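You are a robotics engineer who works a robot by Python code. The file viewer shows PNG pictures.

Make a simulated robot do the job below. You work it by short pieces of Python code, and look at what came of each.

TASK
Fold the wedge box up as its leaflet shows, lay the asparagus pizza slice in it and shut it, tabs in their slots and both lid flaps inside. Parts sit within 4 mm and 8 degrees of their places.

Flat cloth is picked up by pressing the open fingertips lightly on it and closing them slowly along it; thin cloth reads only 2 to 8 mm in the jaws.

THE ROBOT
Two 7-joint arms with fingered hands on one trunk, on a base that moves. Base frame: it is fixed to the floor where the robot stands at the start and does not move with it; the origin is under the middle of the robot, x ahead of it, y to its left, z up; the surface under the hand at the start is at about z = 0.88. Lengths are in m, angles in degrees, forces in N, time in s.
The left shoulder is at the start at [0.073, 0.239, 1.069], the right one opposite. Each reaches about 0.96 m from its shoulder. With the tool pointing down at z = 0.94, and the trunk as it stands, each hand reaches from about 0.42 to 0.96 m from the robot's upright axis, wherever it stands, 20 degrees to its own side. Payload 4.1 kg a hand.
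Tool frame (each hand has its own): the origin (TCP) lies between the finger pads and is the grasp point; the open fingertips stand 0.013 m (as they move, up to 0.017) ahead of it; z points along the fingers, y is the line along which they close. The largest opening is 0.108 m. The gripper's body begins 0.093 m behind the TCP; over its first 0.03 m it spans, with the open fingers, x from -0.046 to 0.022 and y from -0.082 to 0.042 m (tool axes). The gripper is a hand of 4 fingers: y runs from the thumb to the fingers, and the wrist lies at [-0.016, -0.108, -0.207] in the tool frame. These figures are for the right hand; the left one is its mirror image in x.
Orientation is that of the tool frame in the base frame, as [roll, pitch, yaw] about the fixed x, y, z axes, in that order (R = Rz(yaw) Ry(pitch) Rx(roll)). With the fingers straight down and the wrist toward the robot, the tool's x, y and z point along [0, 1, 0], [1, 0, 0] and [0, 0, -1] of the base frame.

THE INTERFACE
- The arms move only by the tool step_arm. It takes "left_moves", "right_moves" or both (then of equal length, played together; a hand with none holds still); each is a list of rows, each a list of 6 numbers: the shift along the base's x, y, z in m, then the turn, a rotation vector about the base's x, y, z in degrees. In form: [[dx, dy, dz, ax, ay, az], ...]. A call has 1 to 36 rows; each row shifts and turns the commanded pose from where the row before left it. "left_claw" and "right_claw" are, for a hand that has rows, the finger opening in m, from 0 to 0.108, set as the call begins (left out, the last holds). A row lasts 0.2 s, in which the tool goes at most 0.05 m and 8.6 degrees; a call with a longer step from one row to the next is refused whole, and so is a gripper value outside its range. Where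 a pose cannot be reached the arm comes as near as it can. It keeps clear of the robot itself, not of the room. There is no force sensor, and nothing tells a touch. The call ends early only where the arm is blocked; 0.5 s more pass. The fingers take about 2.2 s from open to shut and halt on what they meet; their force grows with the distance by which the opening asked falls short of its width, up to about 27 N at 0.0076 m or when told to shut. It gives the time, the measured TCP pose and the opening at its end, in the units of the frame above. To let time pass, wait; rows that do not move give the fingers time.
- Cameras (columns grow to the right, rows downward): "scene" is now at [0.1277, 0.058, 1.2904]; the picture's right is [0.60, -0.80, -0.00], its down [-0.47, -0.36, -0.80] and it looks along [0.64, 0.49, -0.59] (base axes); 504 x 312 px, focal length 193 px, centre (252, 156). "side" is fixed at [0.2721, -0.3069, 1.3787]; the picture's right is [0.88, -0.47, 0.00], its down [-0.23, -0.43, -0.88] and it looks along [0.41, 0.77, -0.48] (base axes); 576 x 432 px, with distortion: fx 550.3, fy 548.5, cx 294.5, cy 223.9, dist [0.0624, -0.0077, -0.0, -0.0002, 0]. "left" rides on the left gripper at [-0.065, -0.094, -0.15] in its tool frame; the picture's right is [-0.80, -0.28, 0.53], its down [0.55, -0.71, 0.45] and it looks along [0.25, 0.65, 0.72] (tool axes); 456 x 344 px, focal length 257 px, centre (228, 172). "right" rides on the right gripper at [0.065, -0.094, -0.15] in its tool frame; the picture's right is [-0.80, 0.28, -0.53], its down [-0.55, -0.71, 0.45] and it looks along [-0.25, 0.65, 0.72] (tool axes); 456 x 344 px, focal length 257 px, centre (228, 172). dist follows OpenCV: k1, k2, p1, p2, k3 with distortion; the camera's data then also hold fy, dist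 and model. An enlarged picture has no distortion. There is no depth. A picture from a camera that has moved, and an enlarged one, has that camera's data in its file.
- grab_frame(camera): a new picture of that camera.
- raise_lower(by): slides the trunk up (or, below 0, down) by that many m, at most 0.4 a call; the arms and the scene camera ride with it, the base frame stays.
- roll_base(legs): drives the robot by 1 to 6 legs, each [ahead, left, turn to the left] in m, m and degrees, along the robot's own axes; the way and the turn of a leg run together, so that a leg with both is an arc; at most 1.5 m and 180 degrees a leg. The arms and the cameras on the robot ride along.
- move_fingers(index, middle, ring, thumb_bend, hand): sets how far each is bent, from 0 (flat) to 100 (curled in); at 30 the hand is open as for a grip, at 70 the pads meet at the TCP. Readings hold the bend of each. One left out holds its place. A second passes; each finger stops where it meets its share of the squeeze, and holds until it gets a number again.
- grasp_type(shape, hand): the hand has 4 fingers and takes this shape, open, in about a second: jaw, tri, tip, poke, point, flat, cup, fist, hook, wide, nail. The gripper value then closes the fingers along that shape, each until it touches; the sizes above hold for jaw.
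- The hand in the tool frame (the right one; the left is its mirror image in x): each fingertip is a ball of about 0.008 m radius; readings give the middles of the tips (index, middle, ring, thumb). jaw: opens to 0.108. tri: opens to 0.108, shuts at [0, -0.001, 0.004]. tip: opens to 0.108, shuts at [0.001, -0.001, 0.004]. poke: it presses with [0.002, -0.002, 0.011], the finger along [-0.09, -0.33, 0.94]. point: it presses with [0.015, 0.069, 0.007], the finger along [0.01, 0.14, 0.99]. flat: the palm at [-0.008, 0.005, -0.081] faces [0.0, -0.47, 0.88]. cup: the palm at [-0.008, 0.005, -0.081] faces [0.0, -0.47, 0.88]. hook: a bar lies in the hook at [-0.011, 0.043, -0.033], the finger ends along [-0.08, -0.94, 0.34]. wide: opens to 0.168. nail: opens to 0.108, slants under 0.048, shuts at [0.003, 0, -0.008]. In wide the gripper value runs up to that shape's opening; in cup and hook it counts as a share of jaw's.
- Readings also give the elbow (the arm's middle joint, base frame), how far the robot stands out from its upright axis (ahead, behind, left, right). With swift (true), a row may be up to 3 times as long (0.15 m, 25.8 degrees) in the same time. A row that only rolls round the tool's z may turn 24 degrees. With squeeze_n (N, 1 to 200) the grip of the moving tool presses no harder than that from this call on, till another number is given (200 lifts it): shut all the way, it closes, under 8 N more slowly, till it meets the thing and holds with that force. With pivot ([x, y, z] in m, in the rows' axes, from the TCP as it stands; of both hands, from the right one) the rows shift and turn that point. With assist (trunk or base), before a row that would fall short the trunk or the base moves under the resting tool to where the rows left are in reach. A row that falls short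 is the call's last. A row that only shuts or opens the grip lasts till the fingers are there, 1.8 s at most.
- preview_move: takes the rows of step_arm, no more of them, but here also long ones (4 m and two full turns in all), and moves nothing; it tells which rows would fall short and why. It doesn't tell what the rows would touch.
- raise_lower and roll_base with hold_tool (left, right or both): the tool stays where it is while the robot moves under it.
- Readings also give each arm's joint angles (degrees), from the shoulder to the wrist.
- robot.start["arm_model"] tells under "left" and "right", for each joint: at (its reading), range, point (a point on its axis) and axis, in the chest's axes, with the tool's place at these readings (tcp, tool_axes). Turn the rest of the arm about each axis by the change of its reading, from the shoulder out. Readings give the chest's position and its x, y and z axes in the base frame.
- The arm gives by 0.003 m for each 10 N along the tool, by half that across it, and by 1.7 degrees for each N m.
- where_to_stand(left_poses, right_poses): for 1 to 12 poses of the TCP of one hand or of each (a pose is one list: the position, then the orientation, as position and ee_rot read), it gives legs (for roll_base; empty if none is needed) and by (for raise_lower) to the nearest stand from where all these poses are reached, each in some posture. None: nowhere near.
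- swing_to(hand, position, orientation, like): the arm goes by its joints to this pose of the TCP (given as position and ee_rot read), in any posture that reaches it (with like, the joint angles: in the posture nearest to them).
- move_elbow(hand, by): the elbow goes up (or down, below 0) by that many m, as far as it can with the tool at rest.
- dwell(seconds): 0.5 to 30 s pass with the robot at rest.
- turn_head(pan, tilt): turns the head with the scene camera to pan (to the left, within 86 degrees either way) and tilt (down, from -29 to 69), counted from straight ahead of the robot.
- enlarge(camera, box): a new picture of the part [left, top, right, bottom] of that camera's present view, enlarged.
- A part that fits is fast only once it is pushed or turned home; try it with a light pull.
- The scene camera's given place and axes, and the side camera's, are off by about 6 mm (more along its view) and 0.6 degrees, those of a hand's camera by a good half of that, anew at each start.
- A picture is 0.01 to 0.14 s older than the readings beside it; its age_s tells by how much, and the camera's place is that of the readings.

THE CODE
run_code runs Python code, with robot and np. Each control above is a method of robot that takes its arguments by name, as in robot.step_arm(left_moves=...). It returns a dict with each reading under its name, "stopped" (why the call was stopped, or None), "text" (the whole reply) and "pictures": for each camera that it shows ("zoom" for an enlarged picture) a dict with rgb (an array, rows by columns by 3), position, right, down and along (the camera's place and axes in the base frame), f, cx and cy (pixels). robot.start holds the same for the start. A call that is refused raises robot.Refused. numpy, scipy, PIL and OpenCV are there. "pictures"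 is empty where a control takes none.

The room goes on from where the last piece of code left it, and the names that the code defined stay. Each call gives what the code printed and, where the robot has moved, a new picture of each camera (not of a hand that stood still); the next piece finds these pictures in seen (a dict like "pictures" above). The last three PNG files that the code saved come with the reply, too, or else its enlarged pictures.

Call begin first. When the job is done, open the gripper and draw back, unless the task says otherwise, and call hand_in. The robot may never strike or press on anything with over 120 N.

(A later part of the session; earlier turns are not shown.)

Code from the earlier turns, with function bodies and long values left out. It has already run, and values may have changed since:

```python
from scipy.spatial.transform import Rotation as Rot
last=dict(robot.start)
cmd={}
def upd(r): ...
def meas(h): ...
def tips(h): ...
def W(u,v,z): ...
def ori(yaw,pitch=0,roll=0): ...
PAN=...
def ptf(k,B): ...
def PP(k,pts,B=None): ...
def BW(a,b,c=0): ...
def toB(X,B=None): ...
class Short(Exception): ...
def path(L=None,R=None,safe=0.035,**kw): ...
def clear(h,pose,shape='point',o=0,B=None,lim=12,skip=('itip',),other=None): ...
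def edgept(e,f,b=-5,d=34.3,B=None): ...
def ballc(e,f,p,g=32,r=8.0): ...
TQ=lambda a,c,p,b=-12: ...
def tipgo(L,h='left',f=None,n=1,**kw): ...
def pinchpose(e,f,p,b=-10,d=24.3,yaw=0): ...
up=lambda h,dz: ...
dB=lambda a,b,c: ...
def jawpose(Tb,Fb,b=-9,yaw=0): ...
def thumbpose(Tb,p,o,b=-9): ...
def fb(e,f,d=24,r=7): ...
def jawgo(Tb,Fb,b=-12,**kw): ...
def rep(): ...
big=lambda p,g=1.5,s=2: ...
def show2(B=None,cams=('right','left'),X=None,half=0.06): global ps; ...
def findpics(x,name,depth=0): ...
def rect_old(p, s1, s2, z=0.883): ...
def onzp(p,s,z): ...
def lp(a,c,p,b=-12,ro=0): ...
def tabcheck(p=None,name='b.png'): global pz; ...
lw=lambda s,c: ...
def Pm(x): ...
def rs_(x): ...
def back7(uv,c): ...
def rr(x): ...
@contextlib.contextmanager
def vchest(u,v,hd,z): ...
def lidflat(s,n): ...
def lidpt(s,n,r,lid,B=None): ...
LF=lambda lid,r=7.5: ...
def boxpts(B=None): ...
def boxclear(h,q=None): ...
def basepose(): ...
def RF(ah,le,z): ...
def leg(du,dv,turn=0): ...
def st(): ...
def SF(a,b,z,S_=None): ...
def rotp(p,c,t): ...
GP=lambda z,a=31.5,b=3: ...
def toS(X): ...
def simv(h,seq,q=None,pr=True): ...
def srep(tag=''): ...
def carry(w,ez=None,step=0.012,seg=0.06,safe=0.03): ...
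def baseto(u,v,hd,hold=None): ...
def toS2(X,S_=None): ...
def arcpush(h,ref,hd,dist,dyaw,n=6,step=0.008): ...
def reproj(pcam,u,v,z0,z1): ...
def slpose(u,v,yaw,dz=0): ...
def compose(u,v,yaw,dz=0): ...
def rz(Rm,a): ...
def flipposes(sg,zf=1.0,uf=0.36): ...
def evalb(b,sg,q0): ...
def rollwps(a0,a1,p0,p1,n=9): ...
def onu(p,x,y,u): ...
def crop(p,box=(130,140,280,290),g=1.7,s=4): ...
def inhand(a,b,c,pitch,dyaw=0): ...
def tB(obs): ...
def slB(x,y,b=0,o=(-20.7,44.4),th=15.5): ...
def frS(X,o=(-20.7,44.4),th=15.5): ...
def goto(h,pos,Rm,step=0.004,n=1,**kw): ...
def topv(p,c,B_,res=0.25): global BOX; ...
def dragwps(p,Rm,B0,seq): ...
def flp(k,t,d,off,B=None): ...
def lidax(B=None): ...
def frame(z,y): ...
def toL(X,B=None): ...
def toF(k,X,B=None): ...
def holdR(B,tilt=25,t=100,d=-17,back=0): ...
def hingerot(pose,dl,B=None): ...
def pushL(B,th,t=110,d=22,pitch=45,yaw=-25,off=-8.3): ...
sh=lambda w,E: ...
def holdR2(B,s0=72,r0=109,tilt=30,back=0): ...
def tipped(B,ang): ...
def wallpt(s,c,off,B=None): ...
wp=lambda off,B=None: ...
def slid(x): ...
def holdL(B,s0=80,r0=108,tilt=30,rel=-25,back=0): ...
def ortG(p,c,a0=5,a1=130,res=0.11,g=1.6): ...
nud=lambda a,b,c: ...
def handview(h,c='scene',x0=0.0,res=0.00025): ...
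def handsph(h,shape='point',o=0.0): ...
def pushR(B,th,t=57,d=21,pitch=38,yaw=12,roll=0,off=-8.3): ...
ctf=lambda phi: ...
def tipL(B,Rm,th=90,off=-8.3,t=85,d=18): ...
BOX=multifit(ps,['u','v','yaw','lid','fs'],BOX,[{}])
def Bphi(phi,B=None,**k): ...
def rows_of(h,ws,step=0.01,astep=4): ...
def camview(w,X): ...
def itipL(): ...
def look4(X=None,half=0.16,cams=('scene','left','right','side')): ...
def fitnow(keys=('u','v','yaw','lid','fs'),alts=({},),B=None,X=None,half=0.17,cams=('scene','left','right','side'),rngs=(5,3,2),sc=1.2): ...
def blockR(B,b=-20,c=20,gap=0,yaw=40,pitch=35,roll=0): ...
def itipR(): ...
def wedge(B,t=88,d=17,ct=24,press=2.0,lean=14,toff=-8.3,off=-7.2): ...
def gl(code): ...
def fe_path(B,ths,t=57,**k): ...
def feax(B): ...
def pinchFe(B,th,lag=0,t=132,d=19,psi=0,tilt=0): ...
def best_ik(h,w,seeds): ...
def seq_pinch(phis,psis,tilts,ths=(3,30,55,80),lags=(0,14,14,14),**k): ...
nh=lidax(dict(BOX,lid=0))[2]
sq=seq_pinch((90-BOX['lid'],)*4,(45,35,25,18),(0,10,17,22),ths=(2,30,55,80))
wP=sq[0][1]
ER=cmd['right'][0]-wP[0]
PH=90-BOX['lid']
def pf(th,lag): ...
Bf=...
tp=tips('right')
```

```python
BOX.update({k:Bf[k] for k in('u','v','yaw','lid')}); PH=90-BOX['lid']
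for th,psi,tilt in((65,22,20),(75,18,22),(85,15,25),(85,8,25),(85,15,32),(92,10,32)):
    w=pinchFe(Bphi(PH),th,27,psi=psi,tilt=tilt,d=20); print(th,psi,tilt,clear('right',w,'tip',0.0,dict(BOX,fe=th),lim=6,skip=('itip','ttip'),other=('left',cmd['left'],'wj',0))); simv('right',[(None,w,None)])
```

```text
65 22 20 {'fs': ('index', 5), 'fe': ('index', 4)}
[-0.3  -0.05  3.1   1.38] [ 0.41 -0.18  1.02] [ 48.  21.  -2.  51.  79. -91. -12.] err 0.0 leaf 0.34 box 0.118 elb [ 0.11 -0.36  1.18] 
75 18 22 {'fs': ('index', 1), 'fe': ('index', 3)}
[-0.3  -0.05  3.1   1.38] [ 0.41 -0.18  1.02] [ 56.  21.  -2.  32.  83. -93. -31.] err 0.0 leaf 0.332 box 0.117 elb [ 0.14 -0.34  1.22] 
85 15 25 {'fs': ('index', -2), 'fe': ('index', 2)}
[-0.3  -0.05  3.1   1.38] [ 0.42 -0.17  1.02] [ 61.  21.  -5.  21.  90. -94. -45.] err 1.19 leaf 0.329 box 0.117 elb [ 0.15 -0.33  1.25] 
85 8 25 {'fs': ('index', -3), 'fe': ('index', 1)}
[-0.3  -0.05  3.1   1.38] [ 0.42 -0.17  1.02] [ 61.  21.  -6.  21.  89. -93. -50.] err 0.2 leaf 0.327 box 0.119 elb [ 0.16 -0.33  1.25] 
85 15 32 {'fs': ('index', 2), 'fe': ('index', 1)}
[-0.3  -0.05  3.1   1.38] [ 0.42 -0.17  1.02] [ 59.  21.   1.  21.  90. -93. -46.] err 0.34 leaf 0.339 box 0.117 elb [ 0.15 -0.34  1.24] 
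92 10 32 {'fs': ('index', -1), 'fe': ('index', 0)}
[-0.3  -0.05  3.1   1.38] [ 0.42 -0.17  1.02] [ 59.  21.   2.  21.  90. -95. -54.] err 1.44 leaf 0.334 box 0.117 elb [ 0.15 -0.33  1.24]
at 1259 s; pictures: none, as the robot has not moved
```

```python
ws=[pinchFe(Bphi(PH),th,lg,psi=a,tilt=b,d=20) for th,lg,a,b in((56,27,24,18),(66,27,20,21),(77,27,14,26))]
path(R=ws,step=0.01,astep=5)
Bf=fitnow(keys=('u','v','yaw','lid','fe'),alts=[dict(fe=77),dict(fe=68)],rngs=(4,3,2),X=BW(50,0,90))
tp=tips('right'); print('index',toF('fe',tp[0],Bf).round(1),'thumb',toF('fe',tp[3],Bf).round(1),last['right_opening'],last['right_fingertips'],np.round(last['right_joint angles']))
```

```text
right at [ 0.4528 -0.002   1.0195] err mm [ 1.8 -0.7 -0. ] deg [ 0.1  0.5 -0.1] open 0.0003 elbow [0.2441, -0.2798, 1.1834]
{'u': 0.4042, 'v': -0.1901, 'yaw': 66.4, 'lid': 29.2, 'fe': 75.2} score 205.44
idx [ 94.3  30.7 -27.2] thumb [139.7  -8.7 -10.6] tips [[-0.0089, 0.054, 0.0029], [0.0094, -0.0753, -0.0044]]
index [133.7  19.3   7.3] thumb [128.6  25.2  -4.6] 0.0003 [[0.0014, 0.0068, 0.0047], [-0.009, -0.0026, -0.063], [-0.0275, -0.0035, -0.0704], [0.0006, -0.0073, 0.0032]] [ 50.  21.  -0.  46.  84. -91. -28.]
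at 1261 s; pictures: scene, right, side, a.png
```

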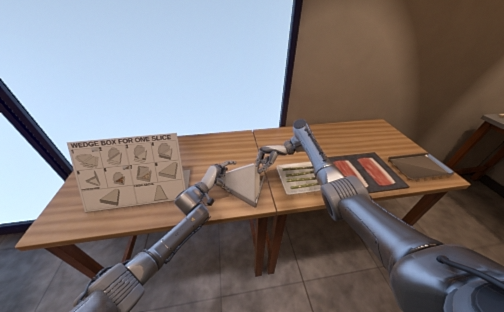

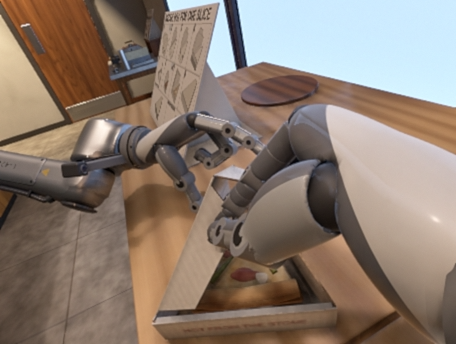

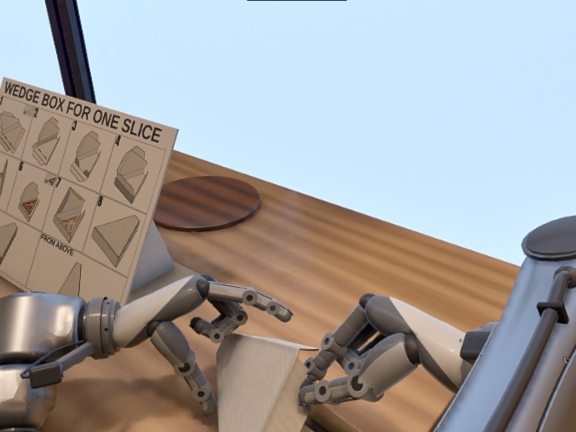

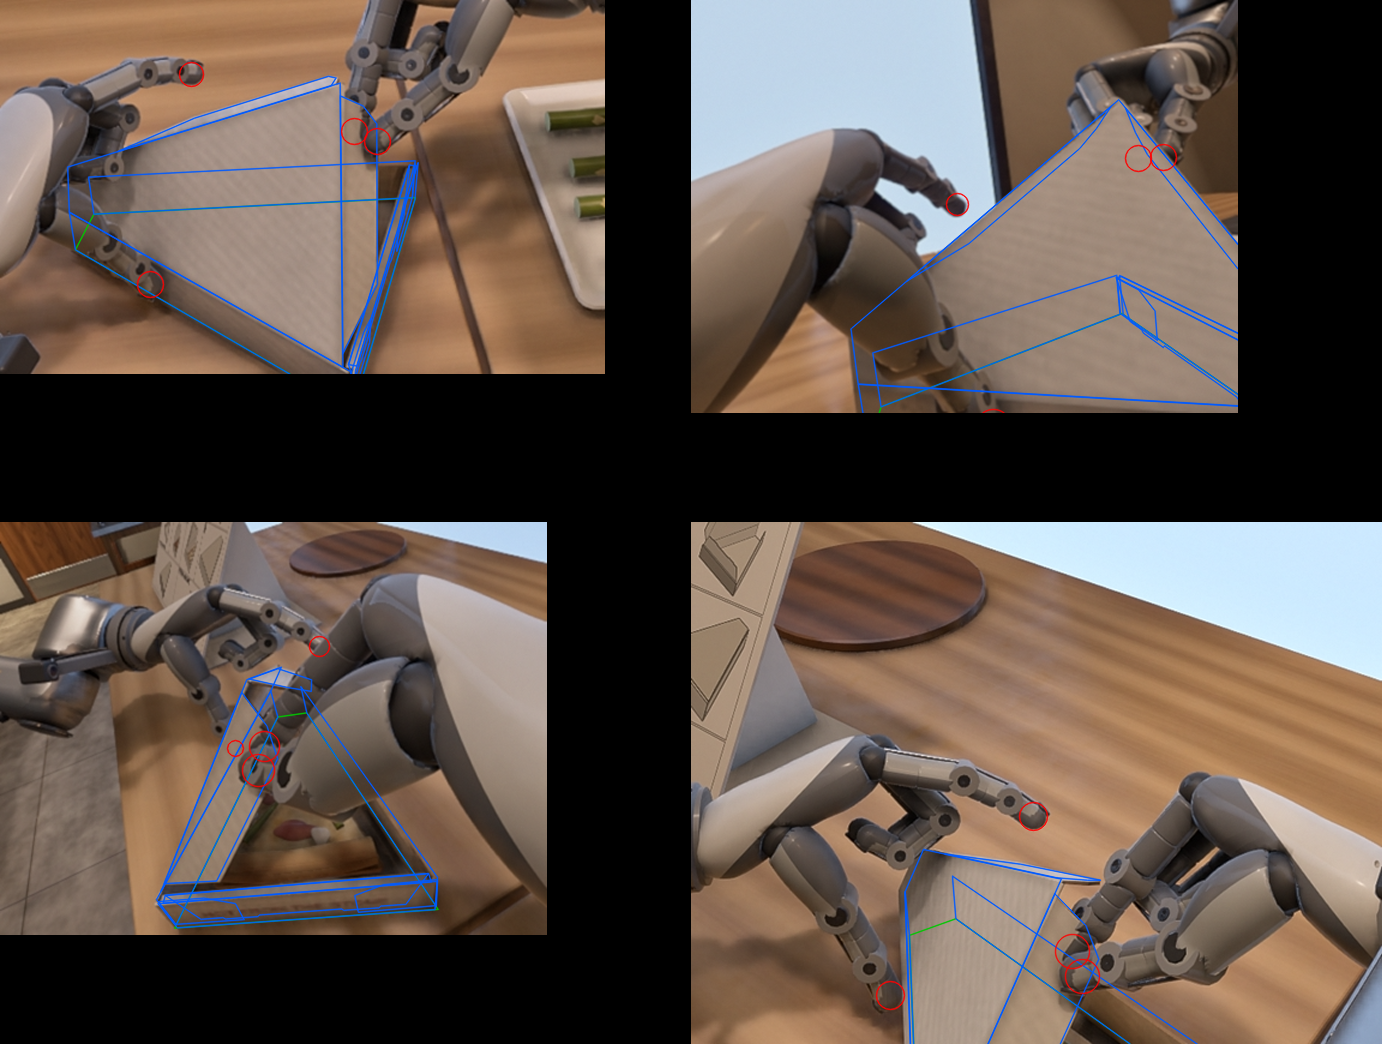

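```python
BOX.update({k:Bf[k] for k in('u','v','yaw','lid')}); PH=90-BOX['lid']
w=pinchFe(Bphi(PH),88,27,psi=14,tilt=31,d=21.5,t=131); print(((w[0]-cmd['right'][0])*1000).round(1),clear('right',w,'tip',0.0,dict(BOX,fe=88),lim=6,skip=('itip','ttip')))
try:
    path(R=[w],step=0.01,astep=4)
except Short as e: print('short',e)
Bf=fitnow(keys=('u','v','yaw','lid','fe'),alts=[dict(fe=88),dict(fe=78)],rngs=(4,3,2),X=BW(50,0,90))
tp=tips('right'); print('index',toF('fe',tp[0],Bf).round(1),'thumb',toF('fe',tp[3],Bf).round(1),last['right_opening'],np.round(last['right_joint angles']),last['chest position'])
```

```text
[ 2.1  2.6 -1.2] {'fs': ('index', 1), 'fe': ('index', 1)}
short right hand would fall short: row 1 (row 1: the arm is stretched; short by 0.002 m and 5.0 degrees; the last pose is in reach with the trunk moved by -0.05 m; with assist the robot looks for a place from which the rows are in reach)
right fingertips at the last pose, as now bent (base frame): [[0.449, 0.008, 1.018], [0.503, -0.024, 1.049], [0.52, -0.026, 1.04], [0.448, -0.005, 1.015]]
{'u': 0.4041, 'v': -0.1898, 'yaw': 66.4, 'lid': 29.4, 'fe': 75.2} score 209.41
idx [ 94.5  30.8 -27.3] thumb [139.5  -8.7 -10.3] tips [[-0.0089, 0.054, 0.0029], [0.0094, -0.0753, -0.0044]]
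index [133.8  19.3   7.1] thumb [128.7  25.2  -4.8] 0.0003 [ 50.  21.  -0.  46.  84. -91. -28.] [-0.2532, -0.16, 1.3798]
at 1261 s; pictures: scene, side, a.png
```

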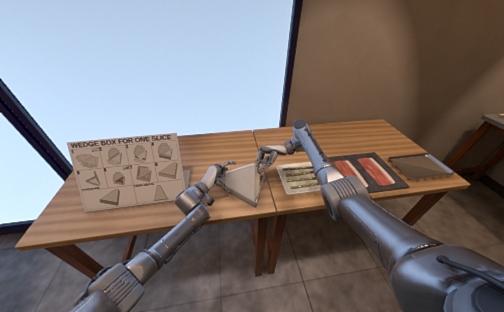

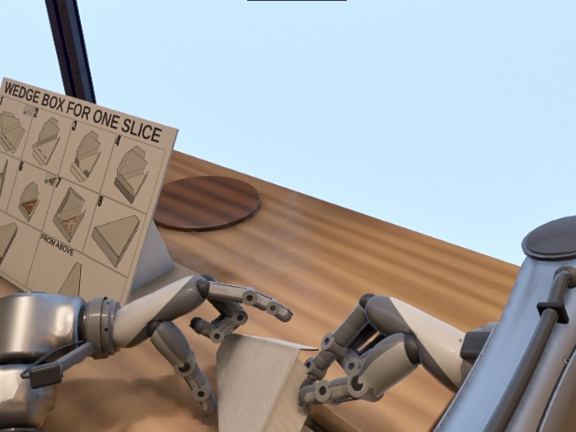

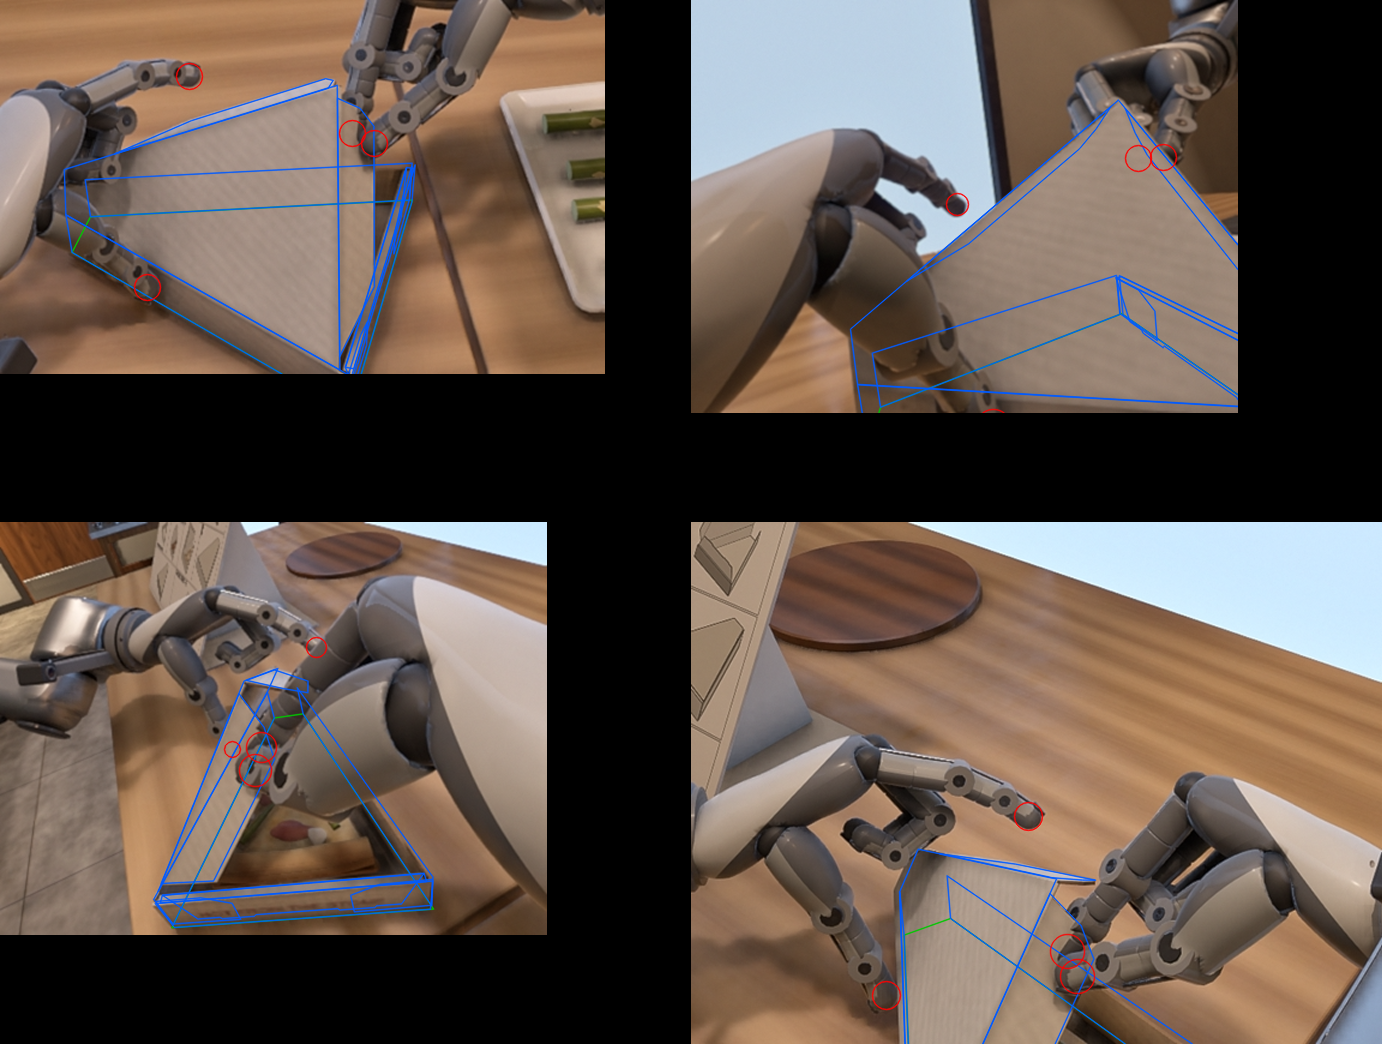

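```python
ws=[pinchFe(Bphi(PH),th,lg,psi=a,tilt=b,d=21,t=131) for th,lg,a,b in((66,18,18,20),(58,9,24,14),(52,2,30,10))]
path(R=ws,step=0.01,astep=6)
path(R=[cmd['right']],rclaw=0.02,squeeze_n=200); r=upd(robot.dwell(seconds=0.6)); print(last['right_opening'])
c0=cmd['right']; w=(c0[0]-c0[1][:,2]*0.06,c0[1]); print(clear('right',c0,'tip',0.02,dict(BOX,fe=52),lim=8,skip=()))
path(R=[w],step=0.01)
Bf=fitnow(keys=('u','v','yaw','lid','fe'),alts=[dict(fe=52),dict(fe=58)],rngs=(4,3,2),X=BW(50,0,90))
```

```text
right at [ 0.4464 -0.0112  1.0242] err mm [ 0.3 -1.7 -0.5] deg [ 0.1 -0.3 -0.2] open 0.0003 elbow [0.2029, -0.3193, 1.1235]
right at [ 0.4463 -0.0114  1.024 ] err mm [ 0.2 -1.9 -0.7] deg [ 0.1 -0.3 -0.1] open 0.021 elbow [0.1999, -0.3211, 1.1231]
0.0211
{}
right at [ 0.4837 -0.0322  1.0664] err mm [-0.2 -0.9  0.5] deg [ 0.1 -0.3 -0.1] open 0.0211 elbow [0.2307, -0.3262, 1.1596]
{'u': 0.4033, 'v': -0.1931, 'yaw': 67.5, 'lid': 28.8, 'fe': 60.0} score 192.35
idx [ 92.2  33.2 -28.8] thumb [144.2  -9.3  -9.4] tips [[-0.0089, 0.054, 0.0029], [0.0094, -0.0755, -0.004]]
at 1268 s; pictures: scene, right, side, a.png
```

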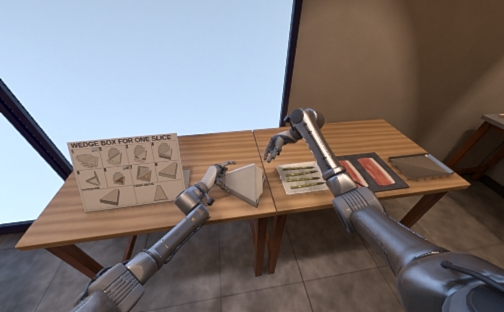

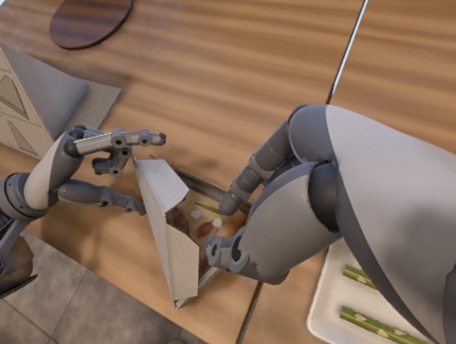

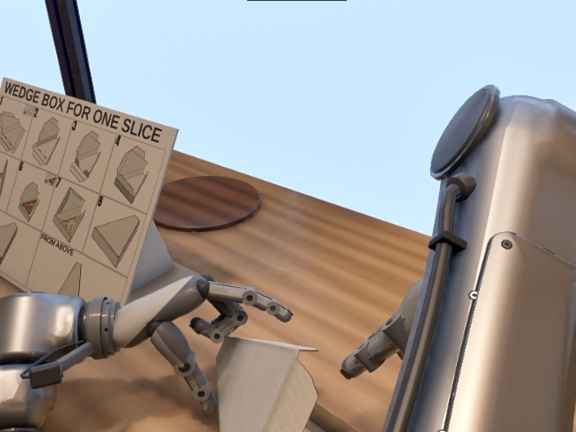

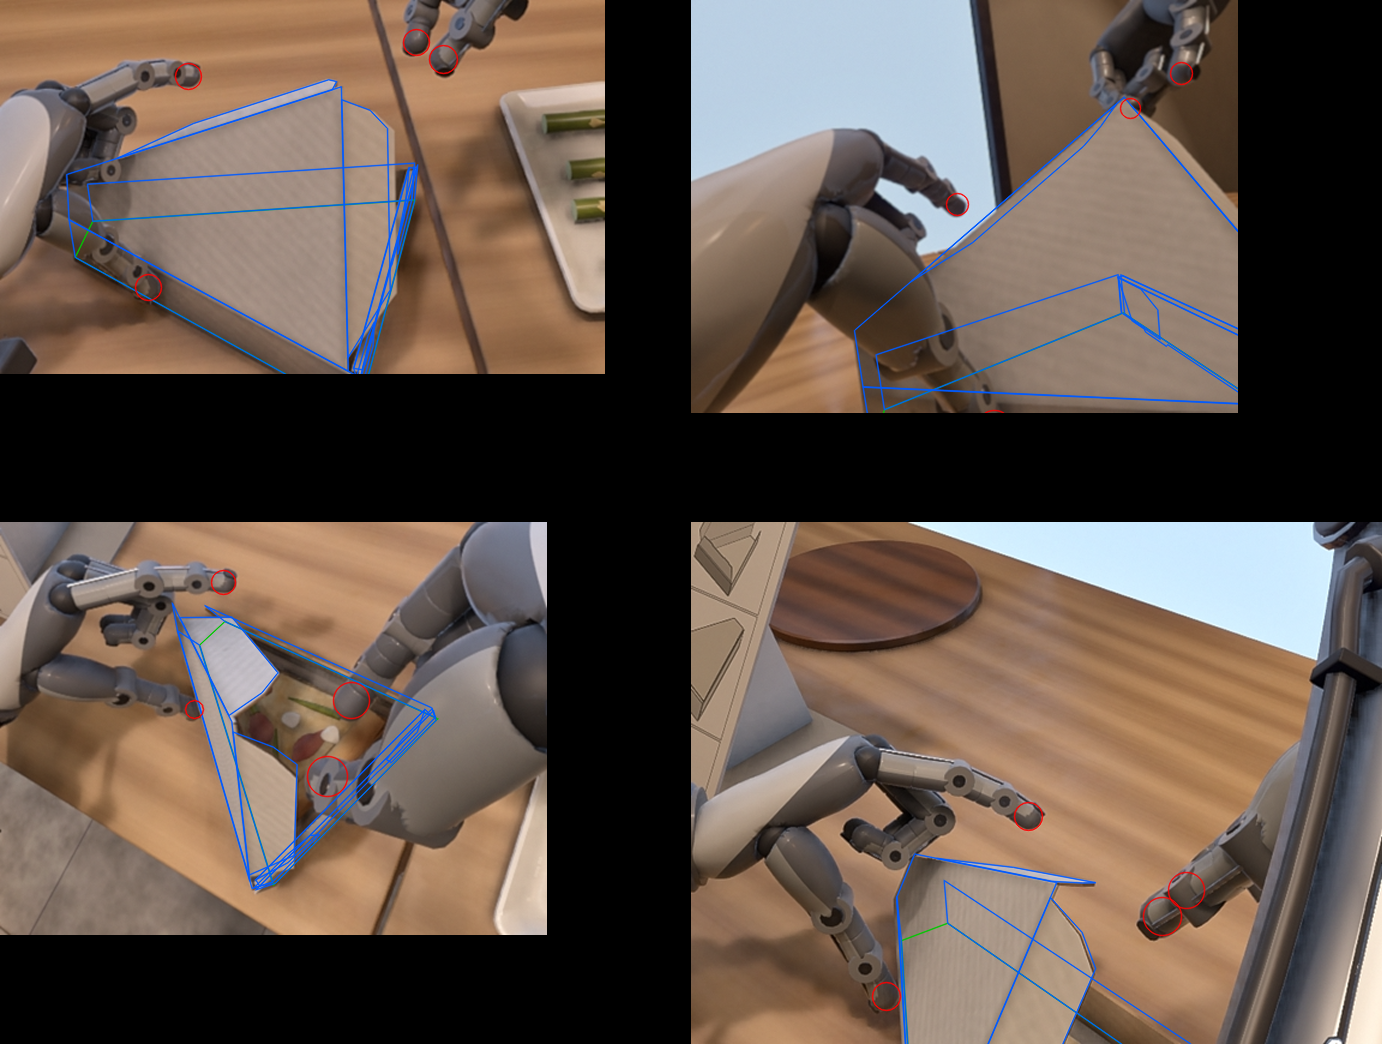

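```python
BOX.update({k:Bf[k] for k in('u','v','yaw','lid')}); BOX['fe']=52
path(R=[(W(0.38,-0.26,1.10),ori(20,5)),(W(0.35,-0.27,1.06),ori(35,22))],step=0.025,astep=7)
r=upd(robot.grasp_type(shape='point',hand='right')); print(last['right_fingertips'])
Bf=fitnow(keys=('u','v','yaw','lid','fe','fs','wl'),alts=[dict(fe=52)],rngs=(4,3,2),X=BW(60,0,70))
def inwall(k,X,B): 
    Rm,t=ptf(k,B); return ((X-t)@Rm*1000)[2]
for phi in(22,10,0):
    for f in(80,86,90,96,100):
        B=Bphi(phi,fs=f,fe=f); print(phi,f,'fs corner: from wall mid',round(inwall('wr',flp('fs',82.6,31.5,0,B),B),1),'c',toB(flp('fs',82.6,31.5,0,B))[2].round(1),'rear corner',round(inwall('wr',flp('fs',184,31.5,0,B),B),1),'| fe corner from inner flap mid',round(inwall('inn',flp('fe',42,31.5,0,B),B),1),toB(flp('fe',42,31.5,0,B)).round(1))
print([toB(PP('inn',[*v,0],BOX)).round(1).tolist() for v in PAN['inn'][2]])
```

```text
right at [ 0.4262 -0.1141  1.0617] err mm [-1.1 -0.8  1.7] deg [ 0.2 -0.1 -0.2] open 0.0211 elbow [0.1108, -0.4918, 1.0856]
[[0.0153, 0.072, -0.0016], [-0.0095, -0.0091, -0.0538], [-0.0265, -0.0107, -0.0632], [0.0108, 0.0363, -0.029]]
{'u': 0.4013, 'v': -0.1921, 'yaw': 67.5, 'lid': 27.9, 'fe': 47.7, 'fs': 76.4, 'wl': 91.0} score 222.8
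idx [ 92.2  36.  -28.2] thumb [144.9 -10.   -7. ] tips [[-0.0089, 0.054, 0.0029], [0.0094, -0.0755, -0.004]]
22 80 fs corner: from wall mid -6.6 c 39.2 rear corner -2.2 | fe corner from inner flap mid 5.6 [-1.2 35.  23.4]
22 86 fs corner: from wall mid -3.6 c 37.8 rear corner 0.8 | fe corner from inner flap mid 2.3 [ 1.9 34.8 22.7]
22 90 fs corner: from wall mid -1.5 c 37.1 rear corner 2.9 | fe corner from inner flap mid 0.2 [ 4.1 34.7 22.3]
22 96 fs corner: from wall mid 1.7 c 36.3 rear corner 6.1 | fe corner from inner flap mid -3.1 [ 7.4 34.7 22.1]
22 100 fs corner: from wall mid 3.8 c 35.9 rear corner 8.3 | fe corner from inner flap mid -5.3 [ 9.6 34.8 22.1]
10 80 fs corner: from wall mid -5.3 c 20.8 rear corner -3.5 | fe corner from inner flap mid 4.1 [ 0.  38.6 13.3]
10 86 fs corner: from wall mid -2.1 c 19.9 rear corner -0.3 | fe corner from inner flap mid 0.8 [ 3.2 38.5 12.7]
10 90 fs corner: from wall mid 0.1 c 19.5 rear corner 1.9 | fe corner from inner flap mid -1.4 [ 5.4 38.5 12.5]
10 96 fs corner: from wall mid 3.4 c 19.2 rear corner 5.2 | fe corner from inner flap mid -4.7 [ 8.7 38.5 12.5]
10 100 fs corner: from wall mid 5.6 c 19.2 rear corner 7.4 | fe corner from inner flap mid -6.9 [10.9 38.5 12.7]
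0 80 fs corner: from wall mid -1.8 c 6.0 rear corner -0.6 | fe corner from inner flap mid 2.3 [ 1.6 43.   5.6]
0 86 fs corner: from wall mid 1.4 c 5.6 rear corner 2.6 | fe corner from inner flap mid -1.0 [ 4.8 43.   5.2]
0 90 fs corner: from wall mid 3.6 c 5.5 rear corner 4.8 | fe corner from inner flap mid -3.2 [ 7.  43.   5.1]
0 96 fs corner: from wall mid 6.9 c 5.6 rear corner 8.1 | fe corner from inner flap mid -6.5 [10.3 43.   5.3]
0 100 fs corner: from wall mid 9.1 c 5.9 rear corner 10.3 | fe corner from inner flap mid -8.6 [12.5 43.   5.6]
[[4.6, 82.0, 35.6], [3.8, 68.6, 1.3], [3.8, 53.0, 1.3], [3.7, 51.5, -0.7], [3.7, 29.0, -0.7], [3.8, 27.5, 1.3], [3.8, -27.5, 1.3], [3.7, -29.0, -0.7], [3.7, -51.5, -0.7], [3.8, -53.0, 1.3], [3.8, -68.6, 1.3], [4.6, -82.0, 35.6]]
at 1273 s; pictures: scene, right, side, a.png
```

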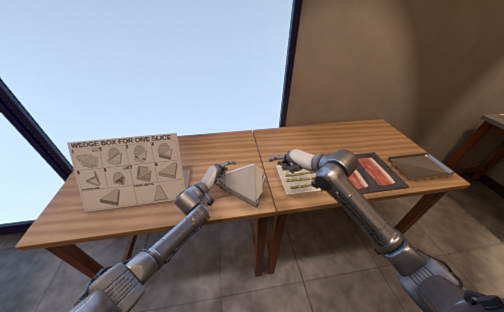

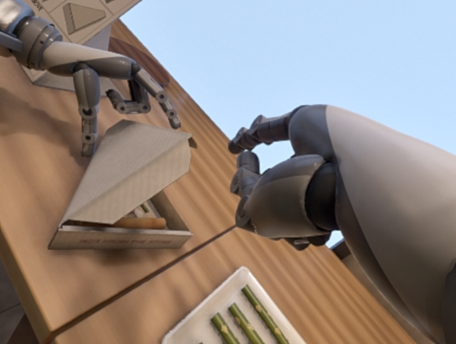

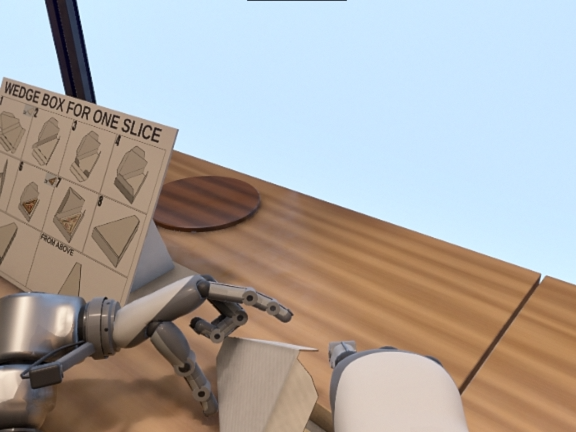

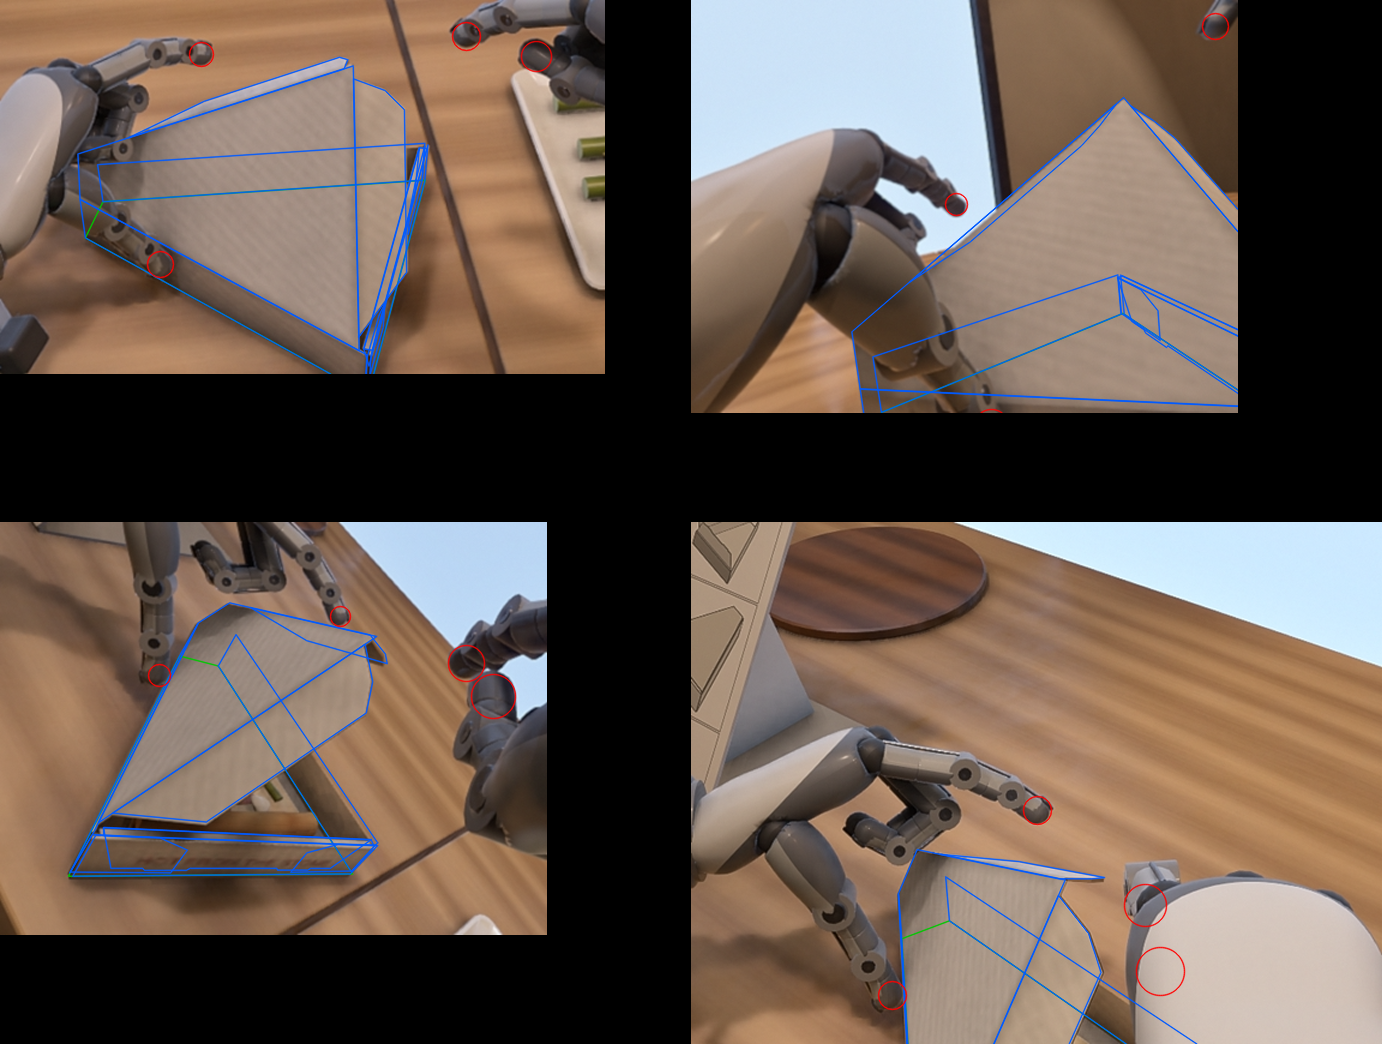

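```python
BOX.update({k:Bf[k] for k in('u','v','yaw','lid','fe','fs','wl')})
LI=np.array([-0.009,0.0274,0.005]); LT=np.array([0.0094,-0.0755,-0.004]); nh=lidax(dict(BOX,lid=0,wl=90))[2]
WK=dict(t=88,d=19,lean=13,off=-7.0,press=0.0,toff=-8.6)
w,ds,dist=wedge(Bphi(62,fs=90),ct=25.5,**WK); print(ds,dist,clear('left',w,'wj',0,BOX,lim=15,skip=('itip','ttip','index')))
simv('left',[(None,w,None)]+[(None,hingerot(w,a),None) for a in(17,32,42)])
path(L=[(cmd['left'][0]-nh*0.005,cmd['left'][1]),(w[0]-nh*0.005,w[1])],step=0.005,astep=3)
goto('left',w[0]-nh*0.001,w[1],step=0.002)
Bf=fitnow(keys=('u','v','yaw','lid','fs'),rngs=(3,2))
p,Rm=meas('left'); print('closed index would be',toF('fs',p+Rm@LI,dict(Bf,fs=90)).round(1))
```

```text
20.2 103.0 {'wl': ('thumb', 12), 'lid': ('ring', 8), 'fs': ('ring', 8)}
[-0.3  -0.05  3.1   1.38] [ 0.46 -0.07  0.96] [ 32.   8. -40.  55.   2.  16.  52.] err 0.0 leaf 0.084 box -0.0 elb [-0.01  0.22  1.07] 
[-0.3  -0.05  3.1   1.38] [ 0.46 -0.07  0.95] [ 40.  14. -54.  61.   7.  -4.  62.] err 0.0 leaf 0.09 box -0.005 elb [0.03 0.25 1.1 ] 
[-0.3  -0.05  3.1   1.38] [ 0.47 -0.08  0.94] [ 52.  18. -71.  61.  24. -16.  65.] err 0.0 leaf 0.099 box -0.013 elb [0.08 0.26 1.16] 
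[-0.3  -0.05  3.1   1.38] [ 0.47 -0.08  0.93] [ 60.  17. -79.  59.  43. -23.  58.] err 0.0 leaf 0.11 box -0.013 elb [0.11 0.24 1.2 ] 
left at [0.4406 0.1164 0.9644] err mm [-0.5 -1.1  0. ] deg [0.  0.  0.1] open 0.1153 elbow [-0.1081, 0.1965, 1.0661]
left at [0.4461 0.1162 0.9639] err mm [ 1.2 -0.  -0.5] deg [-0.1  0.  -0. ] open 0.1153 elbow [-0.0998, 0.1952, 1.0671]
left over [-2.5 -0.3  0. ]
{'u': 0.401, 'v': -0.1923, 'yaw': 67.5, 'lid': 27.7, 'fs': 76.1} score 233.89
idx [ 94.2  25.8 -25.5] thumb [137.3 -10.9 -11.8] tips [[-0.0089, 0.054, 0.0029], [0.0094, -0.0755, -0.004]]
closed index would be [87.6 16.6 -5.2]
at 1275 s; pictures: scene, right, left, side, a.png
```

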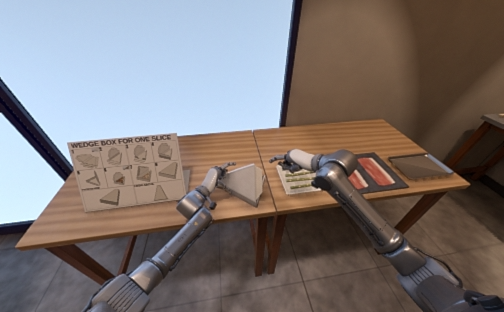

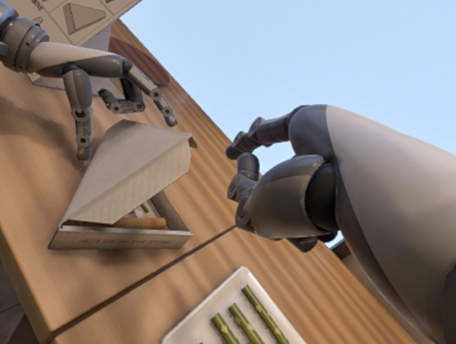

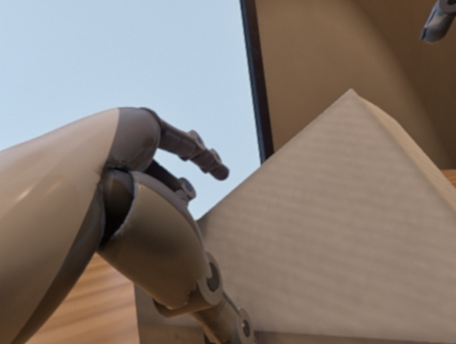

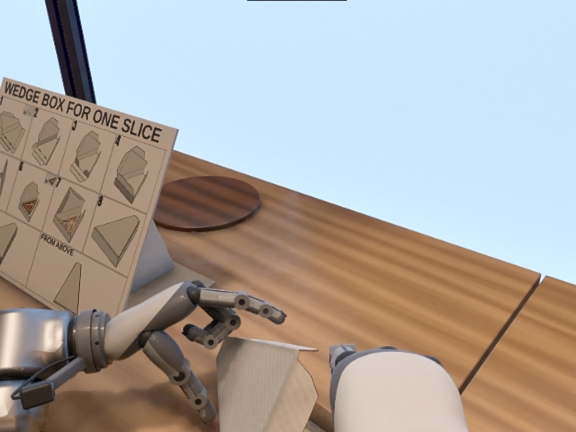

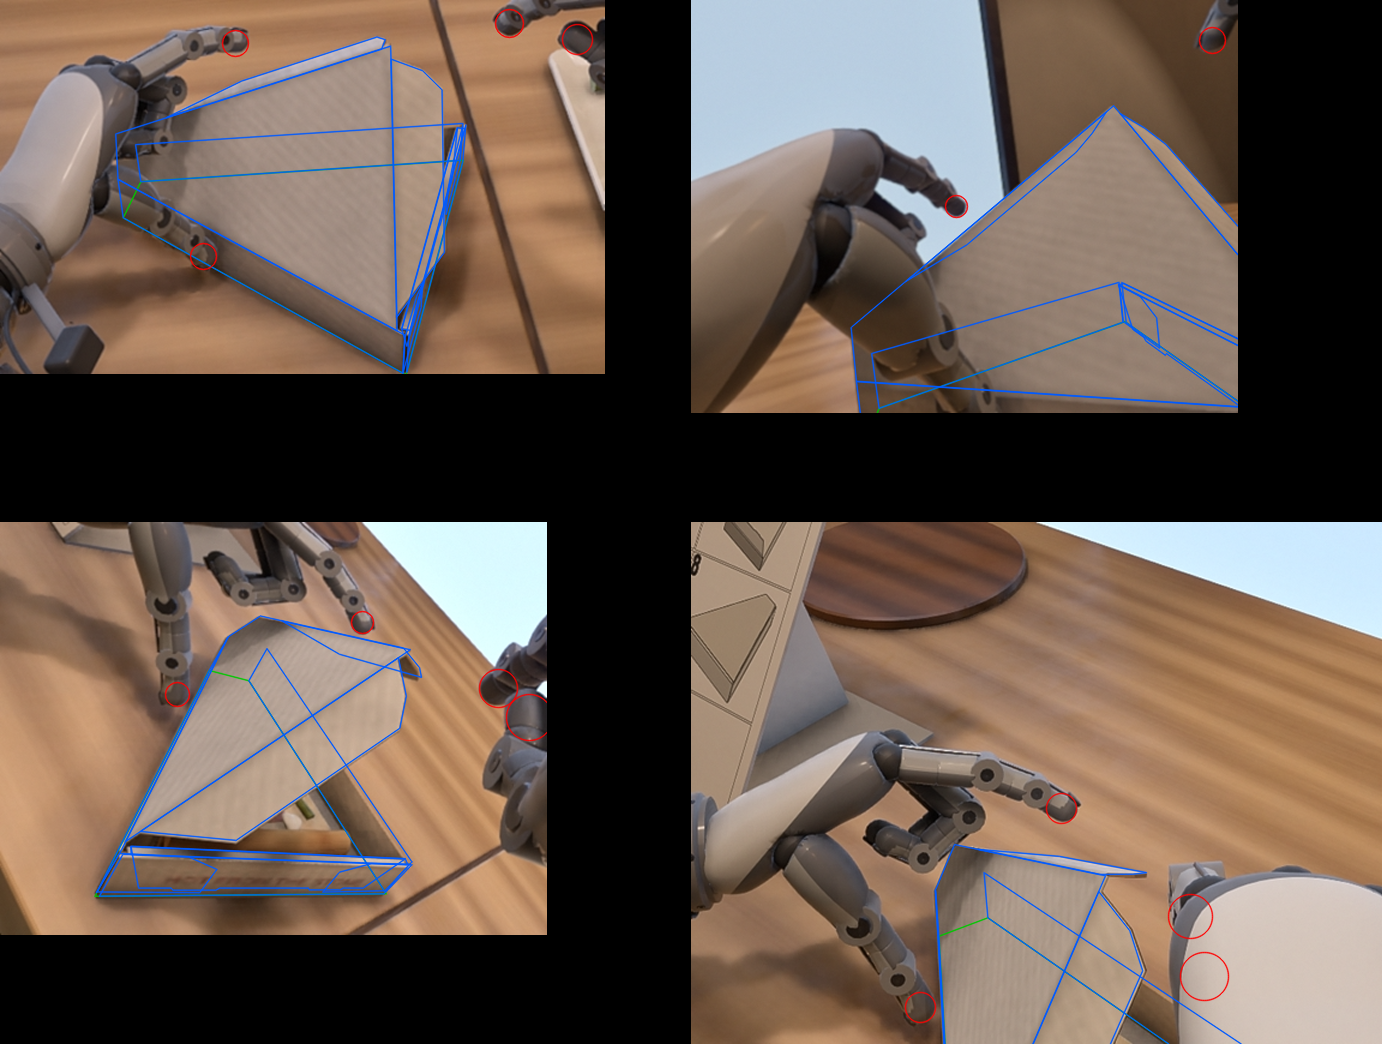

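```python
BOX.update({k:Bf[k] for k in('u','v','yaw','lid','fs')})
LI=np.array([-0.009,0.030,0.005])
WK=dict(t=85.5,d=19.5,lean=13,off=-6.5,press=0.0,toff=-8.3)
w,ds,dist=wedge(Bphi(62,fs=85),ct=25.5,**WK); print(ds,dist,clear('left',w,'wj',0,BOX,lim=15,skip=('itip','ttip','index')))
path(L=[(w[0]-nh*0.004,w[1])],step=0.004,astep=3)
path(L=[w],step=0.002)
e=meas('left')[0]-w[0]; print(e*1000)
if np.linalg.norm(e)>0.0015: path(L=[(cmd['left'][0]-0.6*e,w[1])],step=0.002)
p,Rm=meas('left'); print('closed index would be',toF('fs',p+Rm@LI,dict(BOX,fs=85)).round(1),'thumb',toL(tips('left')[3],dict(BOX,lid=0)).round(1))
r=upd(robot.move_fingers(hand='left',index=54))
for i in range(3): r=upd(robot.dwell(seconds=0.7)); print(last['left_bend'],np.array(last['left_fingertips'])[[0,3]].tolist())
Bf=fitnow(keys=('u','v','yaw','lid','fs'),alts=[dict(fs=85),dict(fs=95)],rngs=(4,3,2))
```

```text
33.4 102.1 {'wl': ('thumb', 12), 'lid': ('ring', 7), 'fs': ('ring', 7)}
left at [0.4375 0.1145 0.9613] err mm [-2.3 -1.1 -1. ] deg [-0.1 -0.  -0.1] open 0.1153 elbow [-0.1123, 0.1815, 1.0567]
left at [0.4426 0.1119 0.963 ] err mm [-1.  -2.4  0.7] deg [ 0.  -0.  -0.1] open 0.1153 elbow [-0.1089, 0.1753, 1.0572]
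[-1.0115 -2.3534  0.691 ]
left at [0.445  0.114  0.9614] err mm [ 0.8 -1.7 -0.5] deg [ 0.  -0.  -0.1] open 0.1153 elbow [-0.1064, 0.1777, 1.0589]
closed index would be [85.2 21.6 -6.3] thumb [127.9 -11.8  -6.9]
[55.0, 100.0, 100.0, 21.0] [[-0.0094, 0.0275, 0.0054], [0.0087, -0.0737, -0.0036]]
[54.0, 100.0, 100.0, 21.0] [[-0.0094, 0.0286, 0.0043], [0.0087, -0.0737, -0.0036]]
[54.0, 100.0, 100.0, 20.0] [[-0.0094, 0.0286, 0.0043], [0.0087, -0.0737, -0.0036]]
{'u': 0.4007, 'v': -0.1922, 'yaw': 67.7, 'lid': 26.9, 'fs': 86.7} score 218.77
idx [85.4 21.9 -5.7] thumb [128.4 -10.   -5.3] tips [[-0.0094, 0.0286, 0.0043], [0.0087, -0.0737, -0.0036]]
at 1281 s; pictures: scene, left, side, a.png
```

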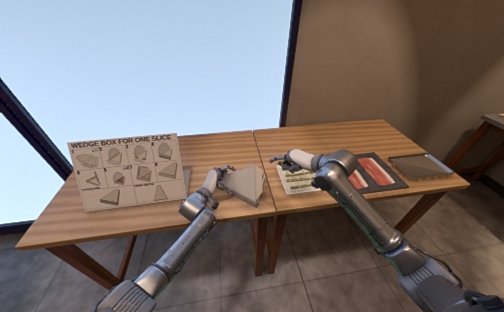

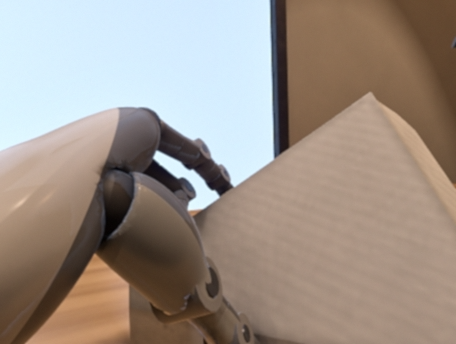

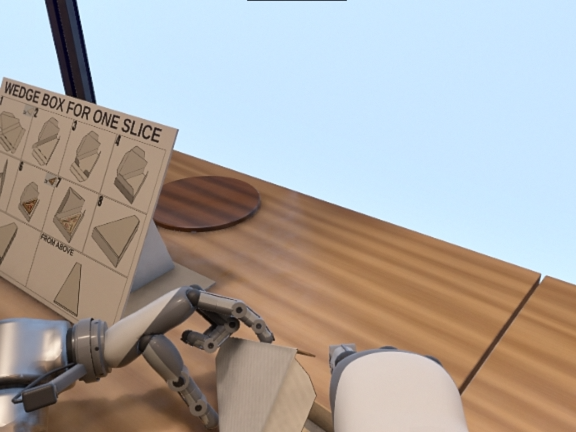

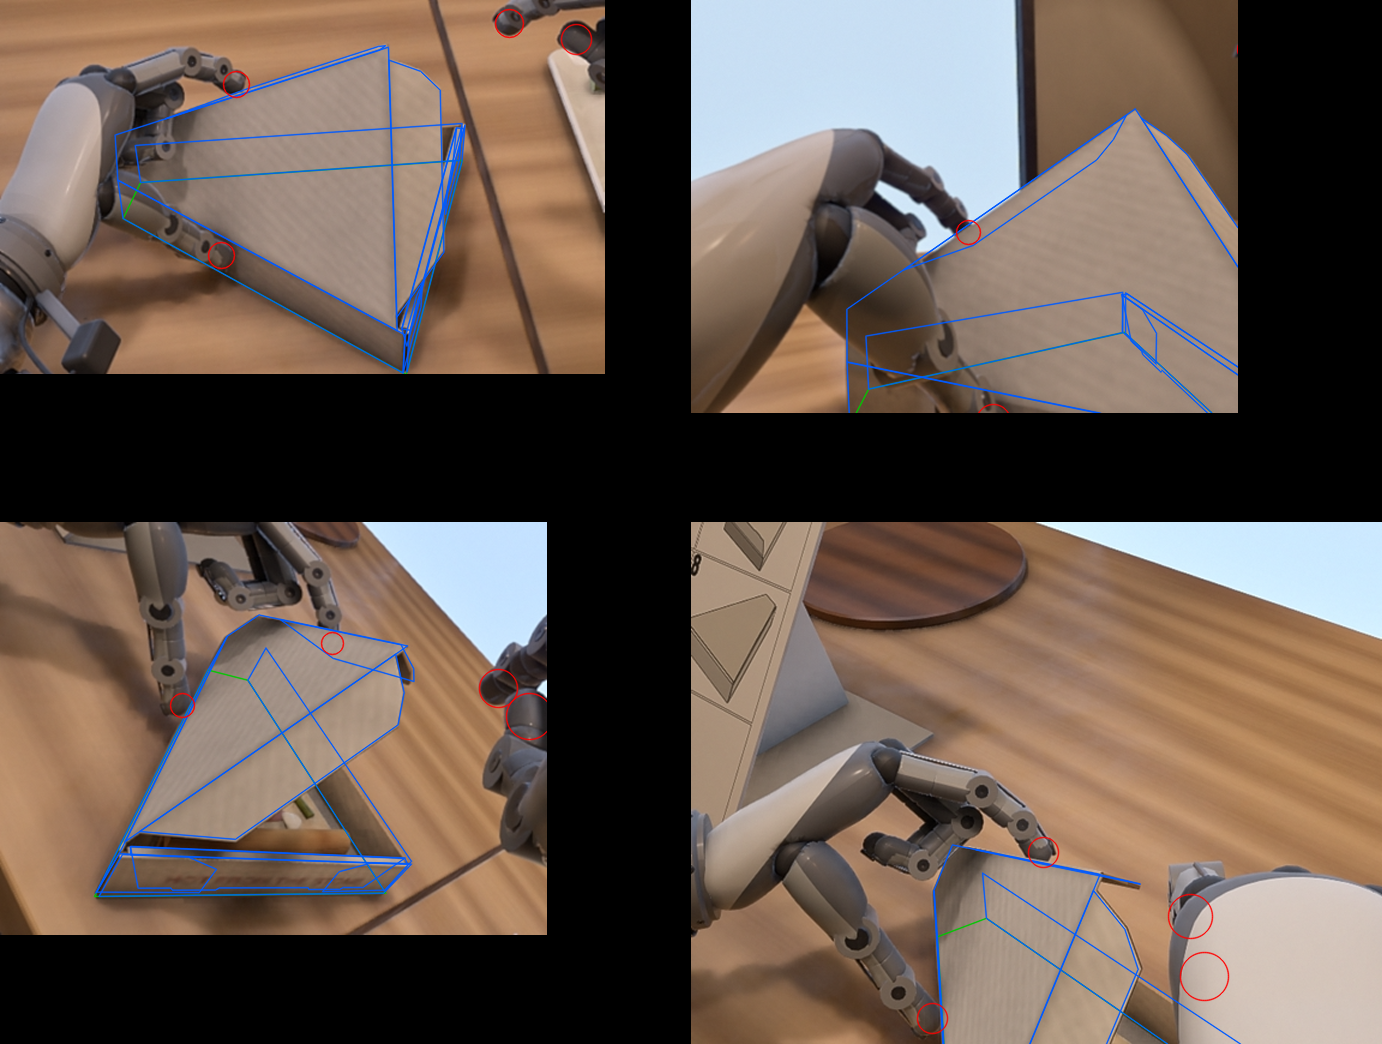

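```python
BOX.update({k:Bf[k] for k in('u','v','yaw','lid','fs')})
def thumbrot(dl,pose=None,B=None,dz=0):
    pose=pose or cmd['left']; s,r,n=lidax(B or BOX); o=pose[0]+pose[1]@np.array(last['left_fingertips'][3]); Rh=Rot.from_rotvec(s*np.radians(dl)).as_matrix()
    return (o+Rh@(pose[0]-o)+[0,0,dz/1000],Rh@pose[1])
r=upd(robot.move_fingers(hand='left',index=56)); r=upd(robot.dwell(seconds=0.5)); print(last['left_bend'],np.array(last['left_fingertips'])[[0,3]].tolist())
path(L=[thumbrot(7.5),thumbrot(15)],step=0.006,astep=3)
Bf=fitnow(keys=('u','v','yaw','lid','fs','fe'),alts=[dict(lid=44,fs=92),dict(lid=41,fs=97)],rngs=(4,3,2)); print(last['left_bend'])
```

```text
[57.0, 100.0, 100.0, 20.0] [[-0.0094, 0.0258, 0.0037], [0.0087, -0.0737, -0.0036]]
left at [0.4547 0.1104 0.9499] err mm [-1.1 -1.3  1.3] deg [ 0.1  0.3 -0.2] open 0.0855 elbow [-0.0887, 0.2088, 1.083]
{'u': 0.4004, 'v': -0.1922, 'yaw': 67.8, 'lid': 42.6, 'fs': 90.5, 'fe': 48.3} score 211.98
idx [85.6 20.3 -4.3] thumb [128.6  -8.3  -6.8] tips [[-0.0098, 0.0249, 0.0038], [0.0087, -0.0737, -0.0036]]
[57.0, 100.0, 100.0, 19.0]
at 1284 s; pictures: scene, left, side, a.png
```

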